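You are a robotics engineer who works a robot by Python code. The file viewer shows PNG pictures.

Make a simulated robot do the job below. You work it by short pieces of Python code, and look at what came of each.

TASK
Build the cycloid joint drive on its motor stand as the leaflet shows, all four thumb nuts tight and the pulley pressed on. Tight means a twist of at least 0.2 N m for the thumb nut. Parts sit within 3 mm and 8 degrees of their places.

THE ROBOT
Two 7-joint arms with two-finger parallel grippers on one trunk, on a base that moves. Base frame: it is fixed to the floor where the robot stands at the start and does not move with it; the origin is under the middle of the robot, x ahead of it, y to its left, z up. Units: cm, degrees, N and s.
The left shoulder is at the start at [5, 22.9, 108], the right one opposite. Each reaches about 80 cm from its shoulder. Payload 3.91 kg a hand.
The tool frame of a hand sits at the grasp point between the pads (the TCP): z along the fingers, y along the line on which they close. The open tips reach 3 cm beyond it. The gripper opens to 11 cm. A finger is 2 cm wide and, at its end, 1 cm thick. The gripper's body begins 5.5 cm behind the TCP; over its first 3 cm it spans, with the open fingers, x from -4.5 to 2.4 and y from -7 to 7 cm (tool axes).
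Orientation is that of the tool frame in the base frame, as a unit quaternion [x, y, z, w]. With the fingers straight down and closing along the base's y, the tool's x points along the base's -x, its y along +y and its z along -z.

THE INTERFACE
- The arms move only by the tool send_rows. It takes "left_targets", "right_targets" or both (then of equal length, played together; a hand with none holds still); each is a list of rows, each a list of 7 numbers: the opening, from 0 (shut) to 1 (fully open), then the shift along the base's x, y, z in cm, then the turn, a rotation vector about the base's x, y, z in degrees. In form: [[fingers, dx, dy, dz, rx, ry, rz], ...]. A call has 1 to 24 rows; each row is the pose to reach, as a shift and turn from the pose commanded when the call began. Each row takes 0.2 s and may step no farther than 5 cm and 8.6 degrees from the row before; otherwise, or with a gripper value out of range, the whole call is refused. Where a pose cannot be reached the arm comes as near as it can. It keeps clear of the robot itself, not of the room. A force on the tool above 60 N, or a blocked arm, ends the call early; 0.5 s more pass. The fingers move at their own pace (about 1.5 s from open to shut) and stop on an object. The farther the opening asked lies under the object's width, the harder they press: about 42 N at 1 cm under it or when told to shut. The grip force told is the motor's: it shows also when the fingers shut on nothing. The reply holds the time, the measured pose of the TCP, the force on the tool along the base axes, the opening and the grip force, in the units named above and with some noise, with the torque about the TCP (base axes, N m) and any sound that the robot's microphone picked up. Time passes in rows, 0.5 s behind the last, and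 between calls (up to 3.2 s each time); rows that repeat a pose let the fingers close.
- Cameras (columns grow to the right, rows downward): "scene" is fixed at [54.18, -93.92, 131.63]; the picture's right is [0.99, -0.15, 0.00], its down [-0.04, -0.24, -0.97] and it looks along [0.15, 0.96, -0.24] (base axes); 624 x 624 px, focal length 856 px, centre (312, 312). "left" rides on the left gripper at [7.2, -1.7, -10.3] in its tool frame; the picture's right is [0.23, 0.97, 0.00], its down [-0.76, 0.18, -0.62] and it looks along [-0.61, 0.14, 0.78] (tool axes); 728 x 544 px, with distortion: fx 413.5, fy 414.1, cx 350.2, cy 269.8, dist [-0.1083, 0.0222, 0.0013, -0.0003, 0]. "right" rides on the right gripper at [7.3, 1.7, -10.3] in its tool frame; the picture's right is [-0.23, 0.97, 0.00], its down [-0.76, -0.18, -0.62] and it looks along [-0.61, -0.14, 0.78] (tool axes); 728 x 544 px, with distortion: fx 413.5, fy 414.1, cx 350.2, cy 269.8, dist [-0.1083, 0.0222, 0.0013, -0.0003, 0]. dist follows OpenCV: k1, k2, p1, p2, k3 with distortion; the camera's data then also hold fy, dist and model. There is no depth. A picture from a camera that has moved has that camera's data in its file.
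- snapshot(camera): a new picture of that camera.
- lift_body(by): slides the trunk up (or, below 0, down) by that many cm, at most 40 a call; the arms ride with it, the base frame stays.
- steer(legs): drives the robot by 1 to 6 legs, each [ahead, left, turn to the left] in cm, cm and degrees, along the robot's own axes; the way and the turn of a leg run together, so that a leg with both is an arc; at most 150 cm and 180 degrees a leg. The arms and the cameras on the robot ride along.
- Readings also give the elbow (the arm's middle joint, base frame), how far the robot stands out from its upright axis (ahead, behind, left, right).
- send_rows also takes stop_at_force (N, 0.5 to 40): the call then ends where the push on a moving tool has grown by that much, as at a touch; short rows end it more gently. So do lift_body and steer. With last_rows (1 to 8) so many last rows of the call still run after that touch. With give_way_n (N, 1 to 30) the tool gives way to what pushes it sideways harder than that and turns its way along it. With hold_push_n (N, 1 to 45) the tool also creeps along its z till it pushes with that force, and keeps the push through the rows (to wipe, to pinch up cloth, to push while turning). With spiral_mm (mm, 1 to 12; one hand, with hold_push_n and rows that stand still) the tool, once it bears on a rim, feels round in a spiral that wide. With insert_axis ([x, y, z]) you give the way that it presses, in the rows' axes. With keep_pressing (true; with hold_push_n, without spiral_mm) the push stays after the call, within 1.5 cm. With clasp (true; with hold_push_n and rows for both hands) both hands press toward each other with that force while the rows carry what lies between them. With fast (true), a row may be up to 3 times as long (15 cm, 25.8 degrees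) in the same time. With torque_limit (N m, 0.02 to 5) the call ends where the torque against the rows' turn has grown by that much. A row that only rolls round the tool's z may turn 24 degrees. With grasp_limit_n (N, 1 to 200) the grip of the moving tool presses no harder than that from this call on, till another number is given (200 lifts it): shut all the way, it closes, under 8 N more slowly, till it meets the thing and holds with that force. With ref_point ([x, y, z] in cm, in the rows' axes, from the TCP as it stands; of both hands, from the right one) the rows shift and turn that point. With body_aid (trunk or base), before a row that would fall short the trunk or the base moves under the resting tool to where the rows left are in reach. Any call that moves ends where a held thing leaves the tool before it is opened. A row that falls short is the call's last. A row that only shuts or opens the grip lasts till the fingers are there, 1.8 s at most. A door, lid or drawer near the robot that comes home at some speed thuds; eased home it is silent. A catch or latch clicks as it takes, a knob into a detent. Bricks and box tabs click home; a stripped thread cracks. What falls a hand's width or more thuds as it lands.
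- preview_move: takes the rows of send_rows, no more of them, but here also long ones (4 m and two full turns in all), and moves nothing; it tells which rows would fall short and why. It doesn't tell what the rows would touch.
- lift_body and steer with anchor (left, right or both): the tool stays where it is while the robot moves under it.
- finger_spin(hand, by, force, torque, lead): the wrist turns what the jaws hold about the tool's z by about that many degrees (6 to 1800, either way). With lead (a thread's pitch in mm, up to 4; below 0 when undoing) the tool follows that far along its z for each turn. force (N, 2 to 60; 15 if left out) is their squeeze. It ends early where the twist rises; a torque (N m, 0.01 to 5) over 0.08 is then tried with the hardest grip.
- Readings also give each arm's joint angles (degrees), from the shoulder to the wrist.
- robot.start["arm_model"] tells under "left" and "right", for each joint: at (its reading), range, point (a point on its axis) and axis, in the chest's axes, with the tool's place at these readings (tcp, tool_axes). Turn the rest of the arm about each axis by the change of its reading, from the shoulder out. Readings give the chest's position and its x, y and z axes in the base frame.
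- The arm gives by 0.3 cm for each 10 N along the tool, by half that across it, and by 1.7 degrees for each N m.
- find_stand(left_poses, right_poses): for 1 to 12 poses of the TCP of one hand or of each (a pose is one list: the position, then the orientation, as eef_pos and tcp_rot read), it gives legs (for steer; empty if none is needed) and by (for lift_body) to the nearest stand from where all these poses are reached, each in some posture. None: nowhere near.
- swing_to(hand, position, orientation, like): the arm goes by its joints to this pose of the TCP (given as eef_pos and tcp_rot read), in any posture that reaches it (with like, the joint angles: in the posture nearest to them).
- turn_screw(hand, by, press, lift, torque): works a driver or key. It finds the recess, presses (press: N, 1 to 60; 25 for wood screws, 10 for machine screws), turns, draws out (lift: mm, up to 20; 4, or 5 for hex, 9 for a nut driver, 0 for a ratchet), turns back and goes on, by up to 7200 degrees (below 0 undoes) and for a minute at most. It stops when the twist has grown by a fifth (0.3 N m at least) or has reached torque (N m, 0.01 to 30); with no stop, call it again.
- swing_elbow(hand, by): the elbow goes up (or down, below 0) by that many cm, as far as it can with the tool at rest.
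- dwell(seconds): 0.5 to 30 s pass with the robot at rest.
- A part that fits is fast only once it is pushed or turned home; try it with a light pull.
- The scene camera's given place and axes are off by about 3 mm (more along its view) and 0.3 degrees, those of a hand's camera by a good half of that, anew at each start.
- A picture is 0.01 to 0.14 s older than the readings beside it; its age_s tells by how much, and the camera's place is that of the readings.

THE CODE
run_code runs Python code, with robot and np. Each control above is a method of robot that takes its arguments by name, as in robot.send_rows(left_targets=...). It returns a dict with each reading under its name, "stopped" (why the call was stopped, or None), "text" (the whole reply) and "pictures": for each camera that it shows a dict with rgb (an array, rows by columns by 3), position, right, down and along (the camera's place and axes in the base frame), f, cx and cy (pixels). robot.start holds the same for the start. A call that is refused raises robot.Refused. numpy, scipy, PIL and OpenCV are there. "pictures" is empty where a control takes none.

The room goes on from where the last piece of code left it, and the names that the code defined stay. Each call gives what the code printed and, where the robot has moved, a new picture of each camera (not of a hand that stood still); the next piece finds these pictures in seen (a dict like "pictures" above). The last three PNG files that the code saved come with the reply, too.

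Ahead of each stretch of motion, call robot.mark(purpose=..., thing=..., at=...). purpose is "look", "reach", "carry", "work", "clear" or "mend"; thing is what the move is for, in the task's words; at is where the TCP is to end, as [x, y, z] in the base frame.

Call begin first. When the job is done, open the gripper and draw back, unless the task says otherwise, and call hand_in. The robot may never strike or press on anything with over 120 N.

Request:
begin()

```text
The code runs in /workdir/runs/start0.
time: 0.0
left_eef_pos: [37.02, 19.17, 105.58]
left_tcp_rot: [0.0, 1.0, 0.0, 0.0]
left_force: [-0.3, 0.0, 0.3]
left_moment: [0.0, 0.02, 0.01]
left_width: 11.02
left_finger_force: 0.1
left_joint angles: [103.4, 48.7, -73.0, 114.7, 110.4, -110.2, 71.1]
left_elbow: [25.89, 44.84, 113.5]
right_eef_pos: [37.23, -18.82, 113.58]
right_tcp_rot: [-0.001, 1.0, -0.001, 0.0]
right_force: [-0.4, -0.2, -0.7]
right_moment: [0.0, -0.02, -0.01]
right_width: 11.03
right_finger_force: 0.0
right_joint angles: [116.4, 44.3, -75.9, 104.1, -61.2, 115.2, -111.1]
right_elbow: [26.01, -43.05, 118.62]
trunk travel left (down, up): [-30.0, 20.3]
robot x, y, heading: [-0.01, -0.04, 0.0]
stands out: [41.7, 29.5, 51.5, 49.8]
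chest position: [0.04, -0.15, 107.93]
chest axes: [[1.0, 0.0, 0.0], [0.0, 1.0, 0.0], [0.0, 0.0, 1.0]]
at 0 s; pictures: scene, right, left
```

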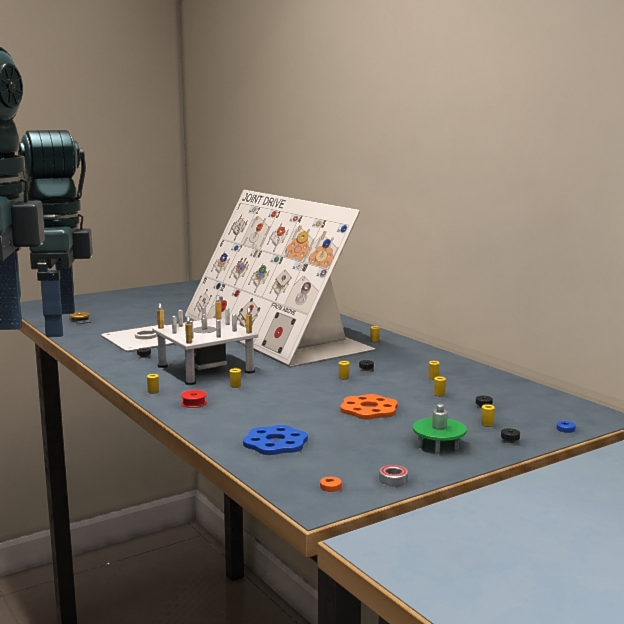

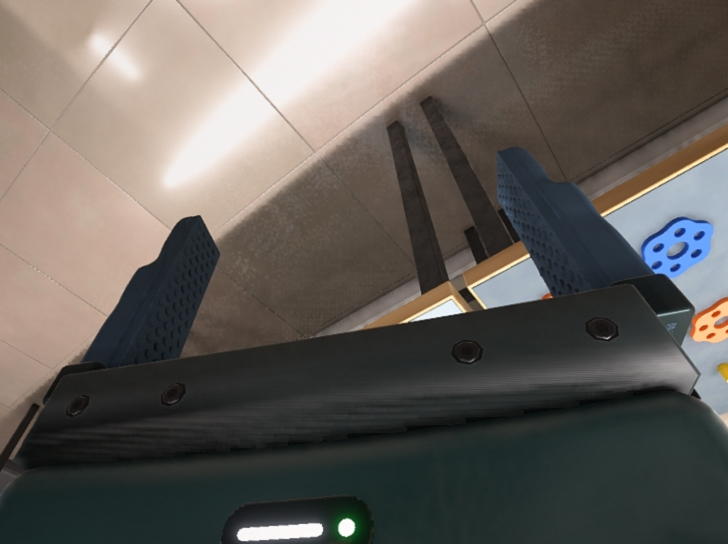

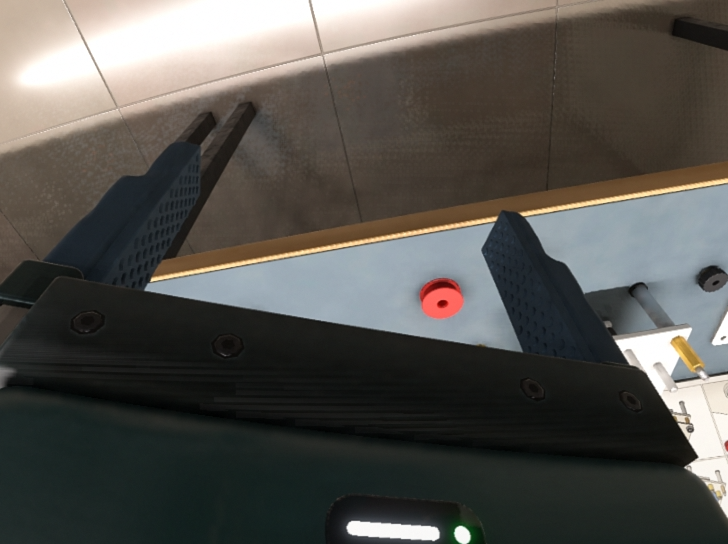

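```python
from PIL import Image
import cv2, json
print(robot.start.keys())
print(robot.start['text'] if 'text' in robot.start else '')
for k,p in robot.start['pictures'].items():
    print(k,{a:(b if a!='rgb' else b.shape) for a,b in p.items()})
print(robot.start['arm_model'])
S=robot.start['pictures']['scene']['rgb']
def crop(rgb,x0,y0,x1,y1,s,name):
    im=Image.fromarray(np.ascontiguousarray(rgb[y0:y1,x0:x1])).resize((int((x1-x0)*s),int((y1-y0)*s)),Image.BICUBIC); im.save(name)
crop(S,180,180,380,380,6,'a.png')
crop(S,50,270,320,430,5,'b.png')
crop(S,220,310,620,510,4,'c.png')
```

```text
dict_keys(['stopped', 'text', 'time', 'left_eef_pos', 'left_tcp_rot', 'left_force', 'left_moment', 'left_width', 'left_finger_force', 'left_joint angles', 'left_elbow', 'right_eef_pos', 'right_tcp_rot', 'right_force', 'right_moment', 'right_width', 'right_finger_force', 'right_joint angles', 'right_elbow', 'trunk travel left (down, up)', 'robot x, y, heading', 'stands out', 'chest position', 'chest axes', 'pictures', 'arm_model'])
time: 0.0
left_eef_pos: [37.02, 19.17, 105.58]
left_tcp_rot: [0.0, 1.0, 0.0, 0.0]
left_force: [-0.3, 0.0, 0.3]
left_moment: [0.0, 0.02, 0.01]
left_width: 11.02
left_finger_force: 0.1
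left_joint angles: [103.4, 48.7, -73.0, 114.7, 110.4, -110.2, 71.1]
left_elbow: [25.89, 44.84, 113.5]
right_eef_pos: [37.23, -18.82, 113.58]
right_tcp_rot: [-0.001, 1.0, -0.001, 0.0]
right_force: [-0.4, -0.2, -0.7]
right_moment: [0.0, -0.02, -0.01]
right_width: 11.03
right_finger_force: 0.0
right_joint angles: [116.4, 44.3, -75.9, 104.1, -61.2, 115.2, -111.1]
right_elbow: [26.01, -43.05, 118.62]
trunk travel left (down, up): [-30.0, 20.3]
robot x, y, heading: [-0.01, -0.04, 0.0]
stands out: [41.7, 29.5, 51.5, 49.8]
chest position: [0.04, -0.15, 107.93]
chest axes: [[1.0, 0.0, 0.0], [0.0, 1.0, 0.0], [0.0, 0.0, 1.0]]
scene {'position': array([ 54.18, -93.92, 131.63]), 'right': array([ 0.9888, -0.1495,  0.    ]), 'down': array([-0.0361, -0.2384, -0.9705]), 'along': array([ 0.1451,  0.9596, -0.2411]), 'f': 856.0, 'cx': 312.0, 'cy': 312.0, 'age_s': 0.056, 'rgb': (624, 624, 3)}
right {'position': array([ 29.92, -16.98, 123.87]), 'right': array([2.264e-01, 9.740e-01, 5.000e-04]), 'down': array([ 0.7609, -0.1772,  0.6241]), 'along': array([ 0.6081, -0.1409, -0.7813]), 'f': 413.5, 'cx': 350.2, 'cy': 269.8, 'fy': 414.1, 'dist': array([-0.1083,  0.0222,  0.0013, -0.0003,  0.    ]), 'model': 'radial', 'age_s': 0.033, 'rgb': (544, 728, 3)}
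left {'position': array([ 29.74,  17.44, 115.91]), 'right': array([-2.270e-01,  9.739e-01, -8.000e-04]), 'down': array([0.7619, 0.1781, 0.6228]), 'along': array([ 0.6066,  0.1408, -0.7824]), 'f': 413.5, 'cx': 350.2, 'cy': 269.8, 'fy': 414.1, 'dist': array([-0.1083,  0.0222,  0.0013, -0.0003,  0.    ]), 'model': 'radial', 'age_s': 0.052, 'rgb': (544, 728, 3)}
{'left': {'at': [103.38, 48.68, -73.03, 114.72, 110.39, -110.17, 71.09], 'range': [[-66.0, 170.0], [-23.0, 147.0], [-147.0, 147.0], [2.0, 144.0], [-164.0, 164.0], [-115.0, 115.0], [-172.0, 172.0]], 'point': [[5.0, 16.46, 0.0], [5.0, 22.9, 0.0], [10.97, 29.88, 1.42], [26.18, 44.92, 5.64], [30.8, 37.23, 9.6], [37.01, 19.12, 16.64], [37.01, 19.12, 11.14]], 'axis': [[0.0, -1.0, 0.0], [-0.2314, 0.0, 0.9729], [-0.6423, -0.751, -0.1528], [0.4345, -0.1927, -0.8798], [-0.3048, 0.8878, -0.345], [-0.9458, -0.3247, 0.0], [0.0, 0.0001, 1.0]], 'slides': [False, False, False, False, False, False, False], 'tcp': [37.01, 19.12, -2.36], 'tool_axes': [[-1.0, -0.0006, 0.0], [-0.0006, 1.0, -0.0001], [0.0, -0.0001, -1.0]]}, 'right': {'at': [116.41, 44.26, -75.89, 104.13, -61.22, 115.16, -111.13], 'range': [[-66.0, 170.0], [-23.0, 147.0], [-147.0, 147.0], [2.0, 144.0], [-164.0, 164.0], [-115.0, 115.0], [-172.0, 172.0]], 'point': [[5.0, -16.46, 0.0], [5.0, -22.9, 0.0], [10.97, -29.39, 2.96], [25.88, -43.15, 10.91], [30.5, -36.06, 15.87], [37.15, -18.84, 24.56], [37.15, -18.84, 19.06]], 'axis': [[0.0, -1.0, 0.0], [0.4448, 0.0, -0.8956], [0.6414, -0.6979, 0.3186], [-0.5837, -0.1745, 0.793], [0.3261, 0.844, 0.4259], [-0.9327, 0.3605, -0.0002], [0.0004, 0.0006, -1.0]], 'slides': [False, False, False, False, False, False, False], 'tcp': [37.16, -18.83, 5.56], 'tool_axes': [[-1.0, 0.0, -0.0004], [0.0, 1.0, 0.0006], [0.0004, 0.0006, -1.0]]}}
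at 0 s; pictures: a.png, b.png, c.png
```

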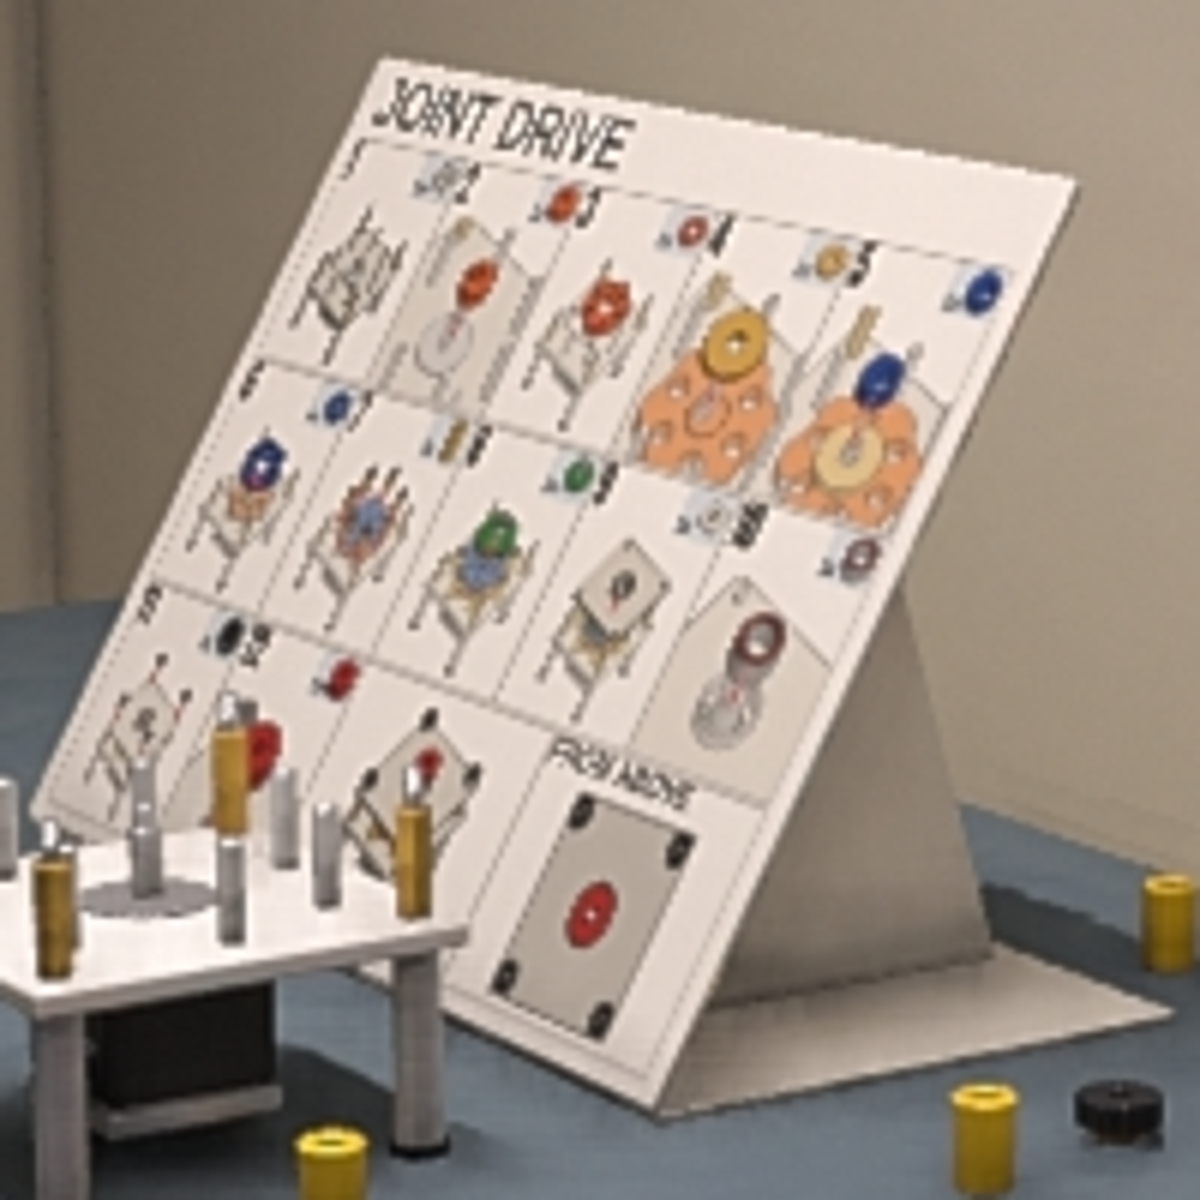

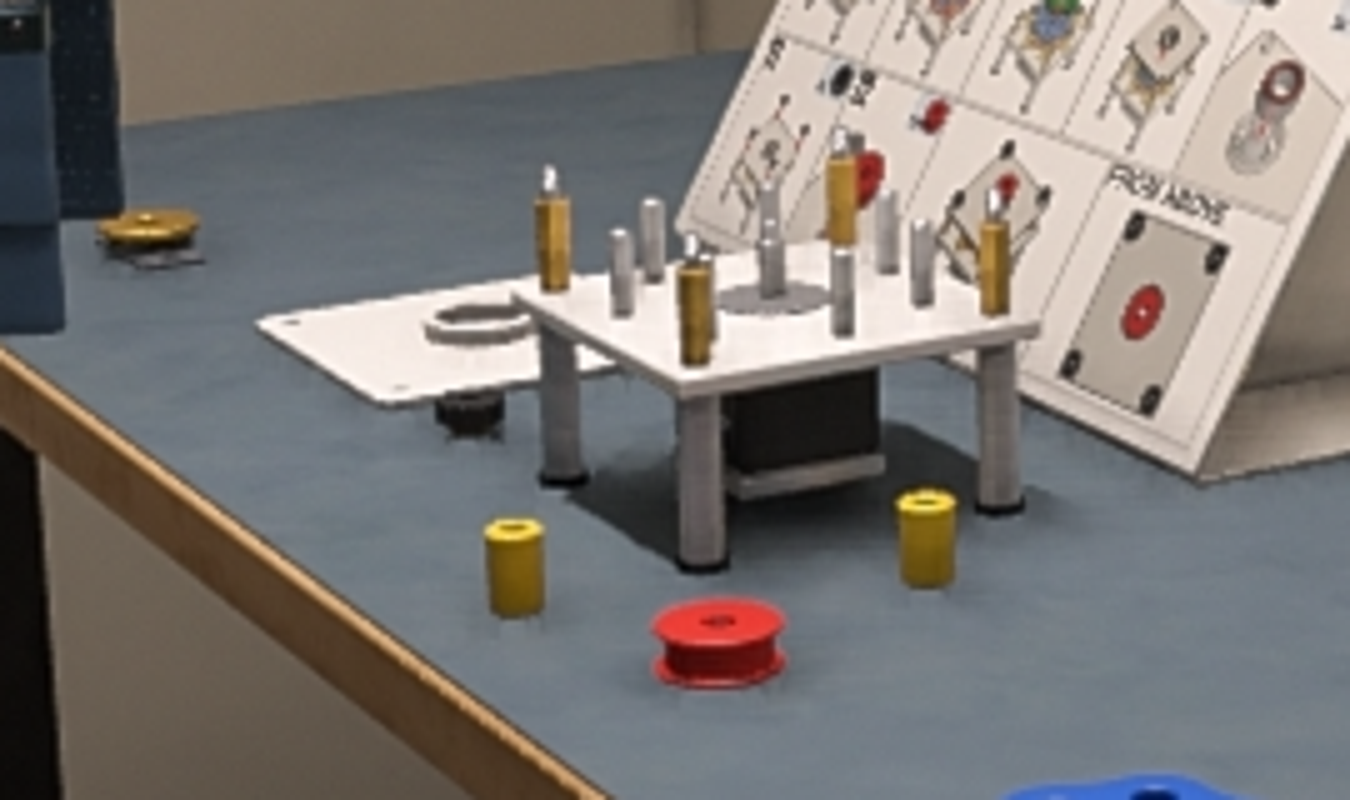

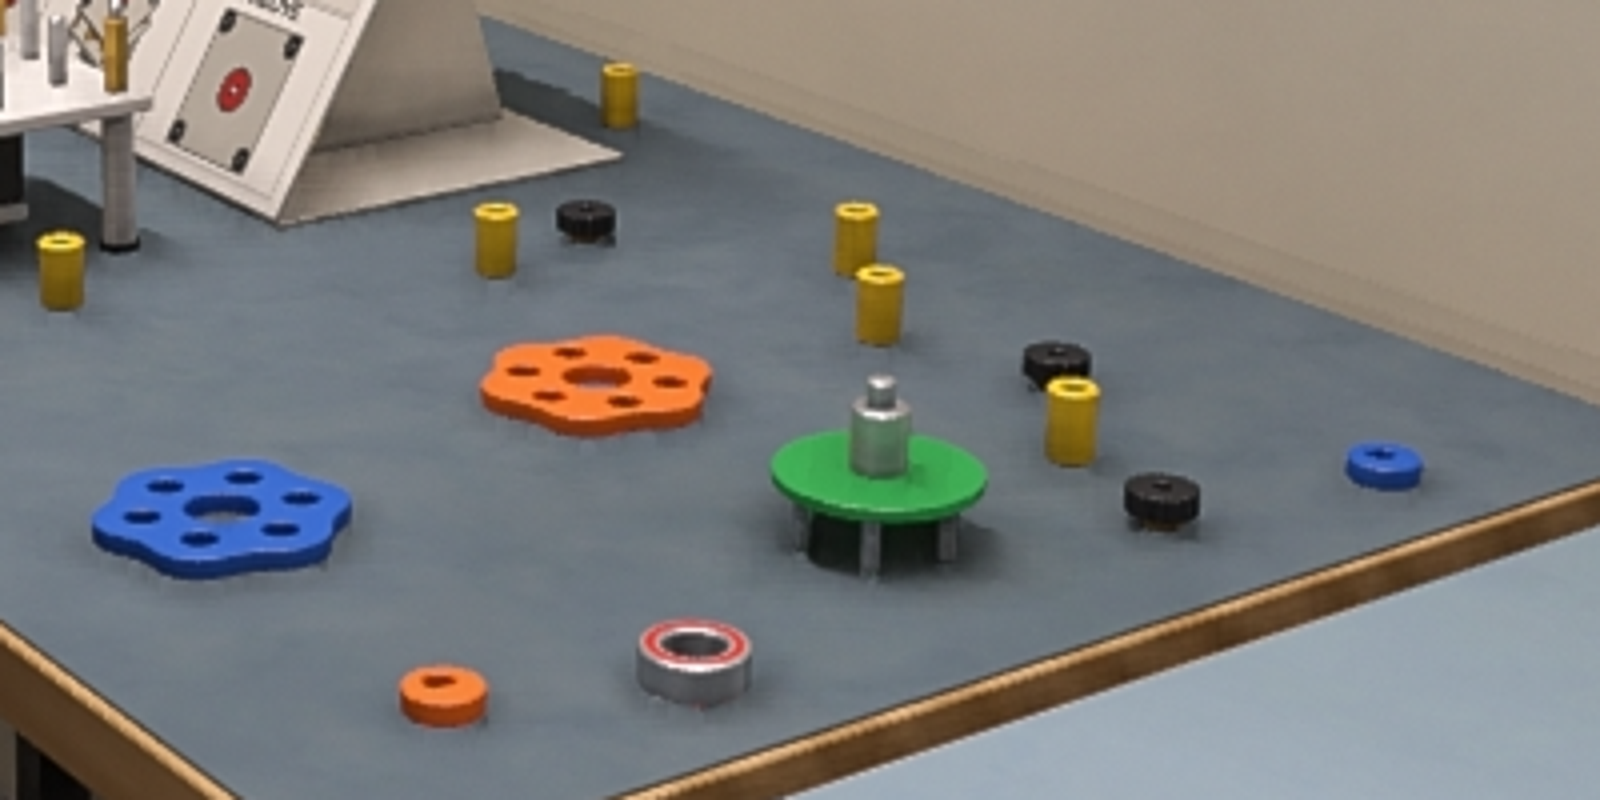

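```python
from scipy.spatial.transform import Rotation as Rot
def Kof(p):
    return np.array([[p['f'],0,p['cx']],[0,p.get('fy',p['f']),p['cy']],[0,0,1.]])
def Dof(p):
    return np.array(p.get('dist',np.zeros(5)),float)
def Rof(p):
    return np.array([p['right'],p['down'],p['along']],float).T
def ray(p,u,v):
    xy=cv2.undistortPointsIter(np.array([[[u,v]]],float),Kof(p),Dof(p),None,None,(cv2.TERM_CRITERIA_COUNT|cv2.TERM_CRITERIA_EPS,50,1e-9))[0,0]
    d=Rof(p)@np.array([xy[0],xy[1],1.]); return np.array(p['position'],float),d/np.linalg.norm(d)
def onz(p,u,v,z):
    o,d=ray(p,u,v); return o+d*(z-o[2])/d[2]
def proj(p,X):
    X=np.atleast_2d(np.array(X,float)); Xc=(X-p['position'])@Rof(p)
    uv,_=cv2.projectPoints(Xc.reshape(-1,1,3),np.zeros(3),np.zeros(3),Kof(p),Dof(p)); return uv.reshape(-1,2)
def tri(obs):
    A=np.zeros((3,3));b=np.zeros(3)
    for p,u,v in obs:
        o,d=ray(p,u,v);M=np.eye(3)-np.outer(d,d);A+=M;b+=M@o
    X=np.linalg.solve(A,b)
    return X,[np.round(proj(p,X)[0]-[u,v],1) for p,u,v in obs]
P0=robot.start['pictures']
print(tri([(P0['scene'],193.5,394.3),(P0['left'],443,303)]))
print(tri([(P0['scene'],275.5,436.7),(P0['right'],678,249)]))
ims=[robot.snapshot(camera='scene') for i in range(8)]
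print(ims[0].keys(), ims[0]['time'] if 'time' in ims[0] else None)
Savg=np.mean([i['pictures']['scene']['rgb'].astype(float) for i in ims],0).astype(np.uint8)
crop(Savg,180,180,380,380,6,'a.png')
crop(P0['left']['rgb'],560,240,728,544,4,'b.png')
```

```text
(array([54.50857156, 32.42683734, 87.15584209]), [array([-1.9,  2.2]), array([0.5, 4.5])])
(array([65.42315774, 15.51486548, 86.31998451]), [array([-1.7,  2.6]), array([1.9, 3.1])])
dict_keys(['stopped', 'text', 'taken', 'pictures']) None
at 0 s; pictures: a.png, b.png
```

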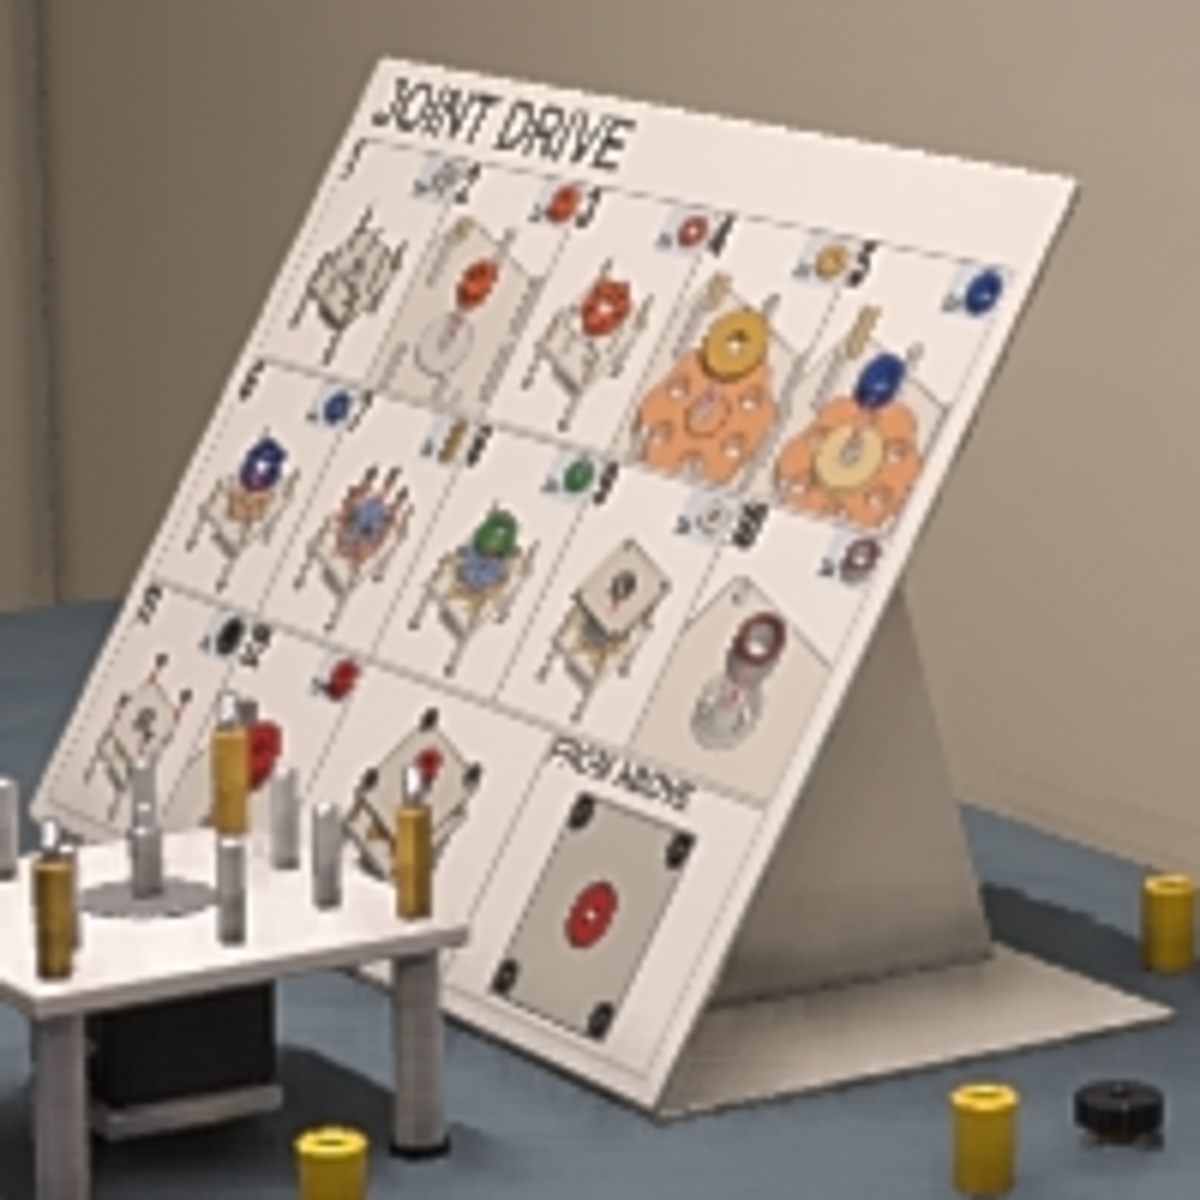

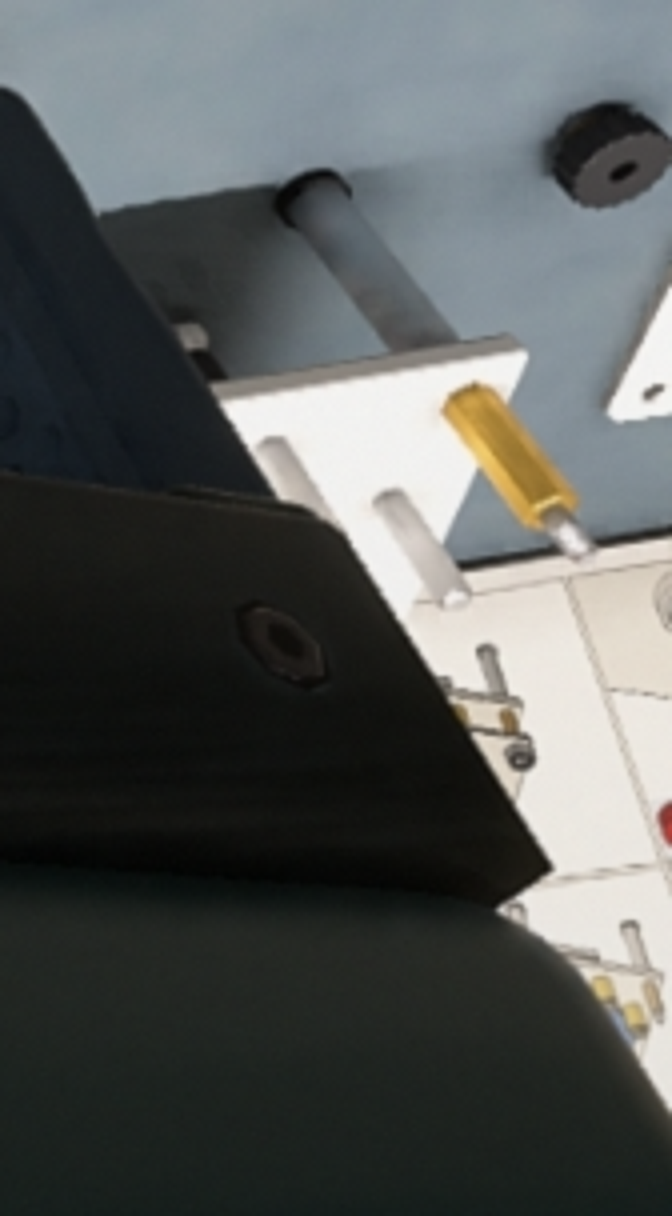

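```python
sc=P0['scene']; ZT=85.4
pts={'o_cam':(331,488),'bearing':(394,481),'b_disc':(276,443),'o_disc':(369,410),'carrier':(439,447),'b_cam':(566,429),
'nut1':(510.5,441),'nut2':(484,407),'nut3':(366.5,370),'nut4':(144,357),'r1':(153,391.5),'r2':(235.5,386),'r3':(344,378),'r4':(375,340.5),'r5':(434,378),'r6':(440,394.5),'r7':(488,424),
'pulley':(194,404),'washer':(80,322),'legA':(190.5,383),'legB':(162.5,366.5),'legC':(250,372),'plateA':(101.5,335),'plateB':(126,351),
'leafFR':(290,365.5),'leafBR':(375.5,349),'tabcornerFR':(307,531),'tabedgeF':(24,320),'tabedgeR':(624,430),'tabB1':(345,316),'tabB2':(624,411),'tabL1':(75,295),'tabL2':(197,280)}
for k,(u,v) in pts.items(): print(k,np.round(onz(sc,u,v,ZT),1))
```

```text
o_cam [70.9  1.3 85.4]
bearing [79.   2.  85.4]
b_disc [65.8 16.4 85.4]
o_disc [81.3 27.1 85.4]
carrier [87.7 11.6 85.4]
b_cam [107.8  15.3  85.4]
nut1 [98.2 12.2 85.4]
nut2 [99.2 25.8 85.4]
nut3 [85.2 46.8 85.4]
nut4 [46.1 60.6 85.4]
r1 [48.3 40.8 85.4]
r2 [61.8 41.5 85.4]
r3 [80.4 43.  85.4]
r4 [90.8 65.1 85.4]
r5 [95.6 40.7 85.4]
r6 [94.2 32.4 85.4]
r7 [97.3 18.8 85.4]
pulley [54.8 33.8 85.4]
washer [31.6 88.7 85.4]
legA [54.4 44.2 85.4]
legB [49.6 54.2 85.4]
legC [64.8 48.7 85.4]
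plateA [37.  77.4 85.4]
plateB [42.6 65.1 85.4]
leafFR [72.2 51.4 85.4]
leafBR [89.6 59.3 85.4]
tabcornerFR [66.5 -9.  85.4]
tabedgeF [19.5 92.3 85.4]
tabedgeR [115.9  13.6  85.4]
tabB1 [88.6 85.4 85.4]
tabB2 [119.8  20.9  85.4]
tabL1 [ 27.5 115.7  85.4]
tabL2 [ 57.3 129.2  85.4]
at 0 s; pictures: none, as the robot has not moved
```

```python
for i in range(4):
    s=robot.snapshot(camera='left'); p=s['pictures']['left']; print(p['position'],p['right'],p['along'],p['age_s'])
print(s['text'],s['taken'])
AM=robot.start['arm_model']
def fk(hand,q,all_=False):
    m=AM[hand]; T=np.eye(4); pts=[]; axs=[]
    for i in range(7):
        a=np.array(m['axis'][i]);a=a/np.linalg.norm(a);p=np.array(m['point'][i])
        pts.append(T[:3,:3]@p+T[:3,3]); axs.append(T[:3,:3]@a)
        R=Rot.from_rotvec(a*np.radians(q[i]-m['at'][i])).as_matrix()
        Ti=np.eye(4);Ti[:3,:3]=R;Ti[:3,3]=p-R@p; T=T@Ti
    R0=np.array(m['tool_axes']).T
    P=T[:3,:3]@np.array(m['tcp'])+T[:3,3]; R=T[:3,:3]@R0
    return (P,R,np.array(pts),np.array(axs)) if all_ else (P,R)
def ik(hand,P,R,q0=None,it=100):
    m=AM[hand]; rg=np.array(m['range']); q=np.array(m['at'] if q0 is None else q0,float)
    for k in range(it):
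        p,r,pts,axs=fk(hand,q,True)
        e=np.r_[P-p,20*Rot.from_matrix(R@r.T).as_rotvec()]
        if np.linalg.norm(e)<0.02: break
        J=np.r_[np.cross(axs,p-pts).T,20*axs.T]
        free=np.ones(7,bool)
        for _ in range(3):
            Jf=J*free; dq=Jf.T@np.linalg.solve(Jf@Jf.T+4*np.eye(6),e)
            dq=np.degrees(dq); s=max(1,np.abs(dq).max()/15); dq/=s
            hit=((q+dq<rg[:,0]+2)&(dq<0))|((q+dq>rg[:,1]-2)&(dq>0))
            if not (hit&free).any(): break
            free&=~hit
        q=np.clip(q+dq,rg[:,0]+2,rg[:,1]-2)
    return q,np.linalg.norm(e)
for h in ['left','right']:
    P,R,pts_,ax=fk(h,AM[h]['at'],True)
    print(h,np.linalg.norm(pts_[3]-pts_[1]),np.linalg.norm(pts_[5]-pts_[3]),np.linalg.norm(P-pts_[5]))
def Rdown(yaw,tilt=0,tdir=None):
    # fingers down; yaw 0: camera behind (tool x = -X). tilt: fingers lean toward direction tdir (default yaw)
    R=Rot.from_euler('z',yaw,degrees=True)*Rot.from_quat([0,1,0,0])
    if tilt:
        t=np.radians(yaw if tdir is None else tdir); ax=np.array([np.sin(t),-np.cos(t),0])
        R=Rot.from_rotvec(ax*np.radians(tilt))*R
    return R.as_matrix()
for dz in [-30,-20,-12]:
  for x in [30,40,50,55,60,65]:
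    print(dz,x,[ (y,round(ik('left',np.array([x,y,dz]),Rdown(0))[1],1)) for y in [-30,-20,-10,0,20,40,55]])
```

```text
[ 29.74  17.44 115.91] [-2.270e-01  9.739e-01 -8.000e-04] [ 0.6066  0.1408 -0.7824] 0.052
[ 29.74  17.44 115.91] [-2.270e-01  9.739e-01 -8.000e-04] [ 0.6066  0.1408 -0.7824] 0.052
[ 29.74  17.44 115.91] [-2.270e-01  9.739e-01 -8.000e-04] [ 0.6066  0.1408 -0.7824] 0.052
[ 29.74  17.44 115.91] [-2.270e-01  9.739e-01 -8.000e-04] [ 0.6066  0.1408 -0.7824] 0.052
taken 
left 31.06899419034997 30.065410358084254 19.0
right 31.065495328418635 30.07177247852211 19.000005263157167
-30 30 [(-30, np.float64(8.5)), (-20, np.float64(0.0)), (-10, np.float64(0.0)), (0, np.float64(0.0)), (20, np.float64(0.0)), (40, np.float64(0.0)), (55, np.float64(0.0))]
-30 40 [(-30, np.float64(9.9)), (-20, np.float64(2.9)), (-10, np.float64(0.0)), (0, np.float64(0.0)), (20, np.float64(0.0)), (40, np.float64(0.0)), (55, np.float64(0.0))]
-30 50 [(-30, np.float64(12.0)), (-20, np.float64(6.2)), (-10, np.float64(0.0)), (0, np.float64(0.0)), (20, np.float64(0.0)), (40, np.float64(0.0)), (55, np.float64(0.0))]
-30 55 [(-30, np.float64(14.4)), (-20, np.float64(6.0)), (-10, np.float64(0.3)), (0, np.float64(0.0)), (20, np.float64(0.0)), (40, np.float64(0.0)), (55, np.float64(0.0))]
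-30 60 [(-30, np.float64(16.4)), (-20, np.float64(8.5)), (-10, np.float64(3.9)), (0, np.float64(0.0)), (20, np.float64(0.0)), (40, np.float64(0.0)), (55, np.float64(2.8))]
-30 65 [(-30, np.float64(16.6)), (-20, np.float64(11.3)), (-10, np.float64(6.2)), (0, np.float64(3.1)), (20, np.float64(0.0)), (40, np.float64(1.6)), (55, np.float64(5.8))]
-20 30 [(-30, np.float64(14.9)), (-20, np.float64(0.0)), (-10, np.float64(0.0)), (0, np.float64(0.0)), (20, np.float64(0.0)), (40, np.float64(0.0)), (55, np.float64(0.0))]
-20 40 [(-30, np.float64(8.3)), (-20, np.float64(1.5)), (-10, np.float64(0.0)), (0, np.float64(0.0)), (20, np.float64(0.0)), (40, np.float64(0.0)), (55, np.float64(0.0))]
-20 50 [(-30, np.float64(11.6)), (-20, np.float64(5.0)), (-10, np.float64(0.0)), (0, np.float64(0.0)), (20, np.float64(0.0)), (40, np.float64(0.0)), (55, np.float64(0.0))]
-20 55 [(-30, np.float64(13.5)), (-20, np.float64(7.3)), (-10, np.float64(0.0)), (0, np.float64(0.0)), (20, np.float64(0.0)), (40, np.float64(0.0)), (55, np.float64(0.0))]
-20 60 [(-30, np.float64(15.5)), (-20, np.float64(7.7)), (-10, np.float64(3.1)), (0, np.float64(0.0)), (20, np.float64(0.0)), (40, np.float64(0.0)), (55, np.float64(2.0))]
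-20 65 [(-30, np.float64(15.8)), (-20, np.float64(10.5)), (-10, np.float64(6.1)), (0, np.float64(2.3)), (20, np.float64(0.0)), (40, np.float64(0.9)), (55, np.float64(5.1))]
-12 30 [(-30, np.float64(13.1)), (-20, np.float64(0.0)), (-10, np.float64(0.0)), (0, np.float64(0.0)), (20, np.float64(0.0)), (40, np.float64(0.0)), (55, np.float64(0.0))]
-12 40 [(-30, np.float64(8.3)), (-20, np.float64(1.4)), (-10, np.float64(0.0)), (0, np.float64(0.0)), (20, np.float64(0.0)), (40, np.float64(0.0)), (55, np.float64(0.0))]
-12 50 [(-30, np.float64(11.1)), (-20, np.float64(5.1)), (-10, np.float64(0.0)), (0, np.float64(0.0)), (20, np.float64(0.0)), (40, np.float64(0.0)), (55, np.float64(0.0))]
-12 55 [(-30, np.float64(13.5)), (-20, np.float64(7.4)), (-10, np.float64(0.0)), (0, np.float64(0.0)), (20, np.float64(0.0)), (40, np.float64(0.0)), (55, np.float64(0.0))]
-12 60 [(-30, np.float64(15.8)), (-20, np.float64(7.8)), (-10, np.float64(3.2)), (0, np.float64(0.0)), (20, np.float64(0.0)), (40, np.float64(0.0)), (55, np.float64(2.2))]
-12 65 [(-30, np.float64(15.8)), (-20, np.float64(10.6)), (-10, np.float64(6.3)), (0, np.float64(2.5)), (20, np.float64(0.0)), (40, np.float64(1.4)), (55, np.float64(5.3))]
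at 0 s; pictures: none, as the robot has not moved
```

```python
TH=np.radians(24.9); U=np.array([np.cos(TH),np.sin(TH),0]); V=np.array([-np.sin(TH),np.cos(TH),0]); Z=np.array([0,0,1.])
def W(u,v,z): return u*U+v*V+z*Z
def T(X): X=np.array(X); return np.array([X@U,X@V,X[2]])
LAST=robot.start
def show(r,keys=None):
    global LAST; LAST=r
    for h in ['left','right']:
        if h+'_eef_pos' in r and (keys is None or h in keys):
            print(h,'uvz',np.round(T(r[h+'_eef_pos']),2),'xyz',r[h+'_eef_pos'],'F',r[h+'_force'],'M',r[h+'_moment'],'w',r[h+'_width'],'gf',r[h+'_finger_force'],'q',r[h+'_joint angles'])
    print('t',r.get('time'),'stopped',r['stopped'],'base',r.get('robot x, y, heading'),'chest',r.get('chest position'))
def leg_to(u,v,head):
    x,y,h=LAST['robot x, y, heading']; G=W(u,v,0)[:2]-[x,y]; h=np.radians(h)
    g=np.array([[np.cos(h),np.sin(h)],[-np.sin(h),np.cos(h)]])@G; th=np.radians(head)-h
    if abs(th)>1e-3:
        M=np.array([[np.sin(th),-(1-np.cos(th))],[1-np.cos(th),np.sin(th)]])/th; g=np.linalg.solve(M,g)
    return [float(g[0]),float(g[1]),float(np.degrees(th))]
robot.mark(purpose='reach',thing='motor stand',at=list(W(69,21,113.6)))
r=robot.lift_body(by=8); show(r)
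lg=leg_to(32,2,24.9); print(lg)
r=robot.steer(legs=[lg]); show(r); print(r['text'])
```

```text
left uvz [ 41.66   1.82 113.47] xyz [37.02, 19.19, 113.47] F [-0.2, 0.0, 0.0] M [0.03, 0.0, 0.01] w 11.02 gf 0.1 q [103.8, 48.7, -73.3, 114.6, 110.6, -110.1, 71.0]
right uvz [ 25.77 -32.68 121.48] xyz [37.13, -18.79, 121.48] F [0.7, 0.5, 0.0] M [-0.02, 0.01, -0.01] w 11.03 gf 0.1 q [116.7, 44.2, -76.1, 104.0, -61.1, 115.2, -111.2]
t 1.6 stopped None base [-0.01, -0.04, 0.0] chest [0.07, -0.05, 115.69]
[31.0787121030453, 8.959010088629256, 24.9]
left uvz [ 69.36  21.51 113.61] xyz [53.86, 48.71, 113.61] F [0.2, 0.2, -0.1] M [0.02, -0.02, 0.0] w 11.02 gf 0.1 q [103.8, 48.6, -73.3, 114.5, 110.7, -110.2, 71.0]
right uvz [ 69.85 -16.44 121.5 ] xyz [70.28, 14.5, 121.5] F [-0.4, -0.1, -0.4] M [0.01, 0.02, 0.02] w 11.03 gf 0.1 q [116.7, 44.1, -76.0, 103.9, -61.1, 115.2, -111.2]
t 4.0 stopped None base [28.81, 15.57, 25.2] chest [28.52, 15.51, 115.8]
time: 4.0
left_eef_pos: [53.86, 48.71, 113.61]
left_tcp_rot: [-0.22, 0.975, 0.0, 0.0]
left_force: [0.2, 0.2, -0.1]
left_moment: [0.02, -0.02, 0.0]
left_width: 11.02
left_finger_force: 0.1
left_joint angles: [103.8, 48.6, -73.3, 114.5, 110.7, -110.2, 71.0]
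left_elbow: [33.04, 67.21, 121.5]
right_eef_pos: [70.28, 14.5, 121.5]
right_tcp_rot: [-0.22, 0.976, -0.001, 0.0]
right_force: [-0.4, -0.1, -0.4]
right_moment: [0.01, 0.02, 0.02]
right_width: 11.03
right_finger_force: 0.1
right_joint angles: [116.7, 44.1, -76.0, 103.9, -61.1, 115.2, -111.2]
right_elbow: [70.66, -12.2, 126.82]
trunk travel left (down, up): [-37.8, 12.5]
robot x, y, heading: [28.81, 15.57, 25.2]
stands out: [41.7, 29.5, 51.5, 49.8]
chest position: [28.52, 15.51, 115.8]
chest axes: [[0.9035, 0.4286, -0.0003], [-0.4286, 0.9035, -0.0002], [0.0002, 0.0003, 1.0]]
at 4 s; pictures: scene, right, left
```

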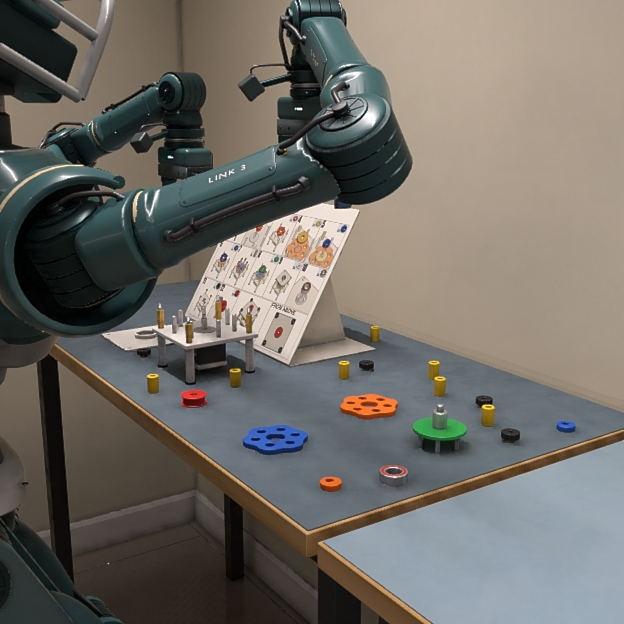

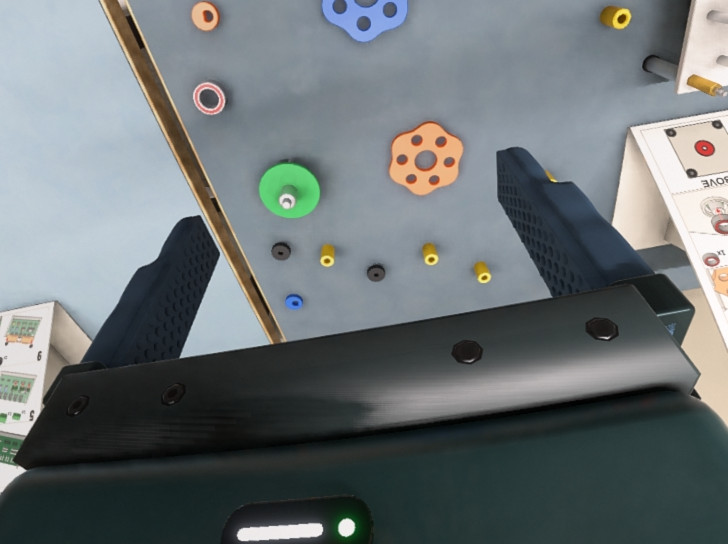

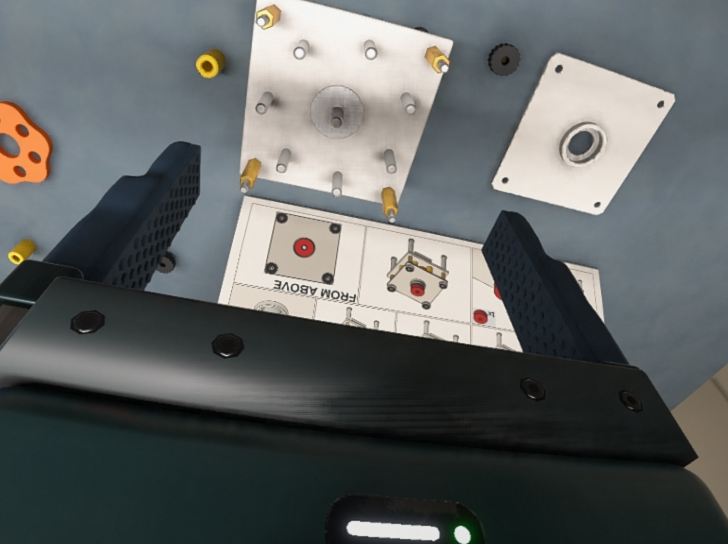

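```python
import pickle
DB={}
def grab(cam,name,n=6):
    ps=[robot.snapshot(camera=cam)['pictures'][cam] for i in range(n)]
    p=dict(ps[-1]); p['f32']=np.mean([q['rgb'].astype(np.float32) for q in ps],0); p['rgb']=np.clip(p['f32']+.5,0,255).astype(np.uint8)
    p['cam']=cam
    if cam!='scene': p['tcp']=np.array(LAST[cam+'_eef_pos']); p['quat']=np.array(LAST[cam+'_tcp_rot']); p['width']=LAST[cam+'_width']
    p['last']={k:v for k,v in LAST.items() if k not in('pictures','arm_model','text')}
    DB[name]=p; return p
def zoom(p,x0,y0,x1,y1,s,name,grid=None,gamma=1,marks=None):
    rgb=p['rgb'] if isinstance(p,dict) else p
    x0,y0=max(0,int(x0)),max(0,int(y0)); x1,y1=min(rgb.shape[1],int(x1)),min(rgb.shape[0],int(y1))
    im=cv2.resize(rgb[y0:y1,x0:x1],None,fx=s,fy=s,interpolation=cv2.INTER_CUBIC)
    if gamma!=1: im=(255*(im/255.)**gamma).astype(np.uint8)
    im=np.ascontiguousarray(im)
    if grid:
        for x in range((x0//grid+1)*grid,x1,grid):
            X=int((x-x0+.5)*s); cv2.line(im,(X,0),(X,10),(255,0,255),1); cv2.putText(im,str(x),(X-12,22),0,.4,(255,0,255),1)
        for y in range((y0//grid+1)*grid,y1,grid):
            Y=int((y-y0+.5)*s); cv2.line(im,(0,Y),(10,Y),(255,0,255),1); cv2.putText(im,str(y),(12,Y+4),0,.4,(255,0,255),1)
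    if marks is not None:
        for m in np.atleast_2d(marks):
            cv2.circle(im,(int(round((m[0]-x0+.5)*s-.5)),int(round((m[1]-y0+.5)*s-.5))),1,(0,255,0),-1)
    if name: Image.fromarray(im).save(name)
    return im
L1=grab('left','L1'); R1=grab('right','R1'); S1=grab('scene','S1')
print(np.std(robot.snapshot(camera='left')['pictures']['left']['rgb'].astype(float)-L1['f32']))
zoom(L1,220,0,470,240,5,'a.png',20); zoom(R1,170,0,500,320,4,'b.png',20); zoom(L1,470,30,700,230,5,'c.png',20)
print(T(tri([(S1,290,364.5),(L1,245,196),(R1,628,127)])[0]))
for k,(u,v) in dict(TL=(244,189.5),TR=(359,209)).items():
    o,d=ray(S1,u,v); print(k,[np.round(T(o+d*t),1) for t in (150,155,160,165,170,175,180)])
print(T(onz(L1,603,270,ZT)))
```

```text
4.679618627157613
[84.69037844 13.57975709 86.29550093]
TL [array([ 81.9,  22.5, 116.5]), array([ 84.3,  26.9, 116. ]), array([ 86.7,  31.3, 115.5]), array([ 89.1,  35.6, 115. ]), array([ 91.5,  40. , 114.5]), array([ 94. ,  44.3, 114. ]), array([ 96.4,  48.7, 113.5])]
TR [array([ 98.4,  11.4, 113.1]), array([101.4,  15.4, 112.5]), array([104.4,  19.4, 111.9]), array([107.3,  23.4, 111.3]), array([110.3,  27.4, 110.7]), array([113.2,  31.3, 110.1]), array([116.2,  35.3, 109.4])]
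[84.42445092 57.19923639 85.4       ]
at 4 s; pictures: a.png, b.png, c.png
```

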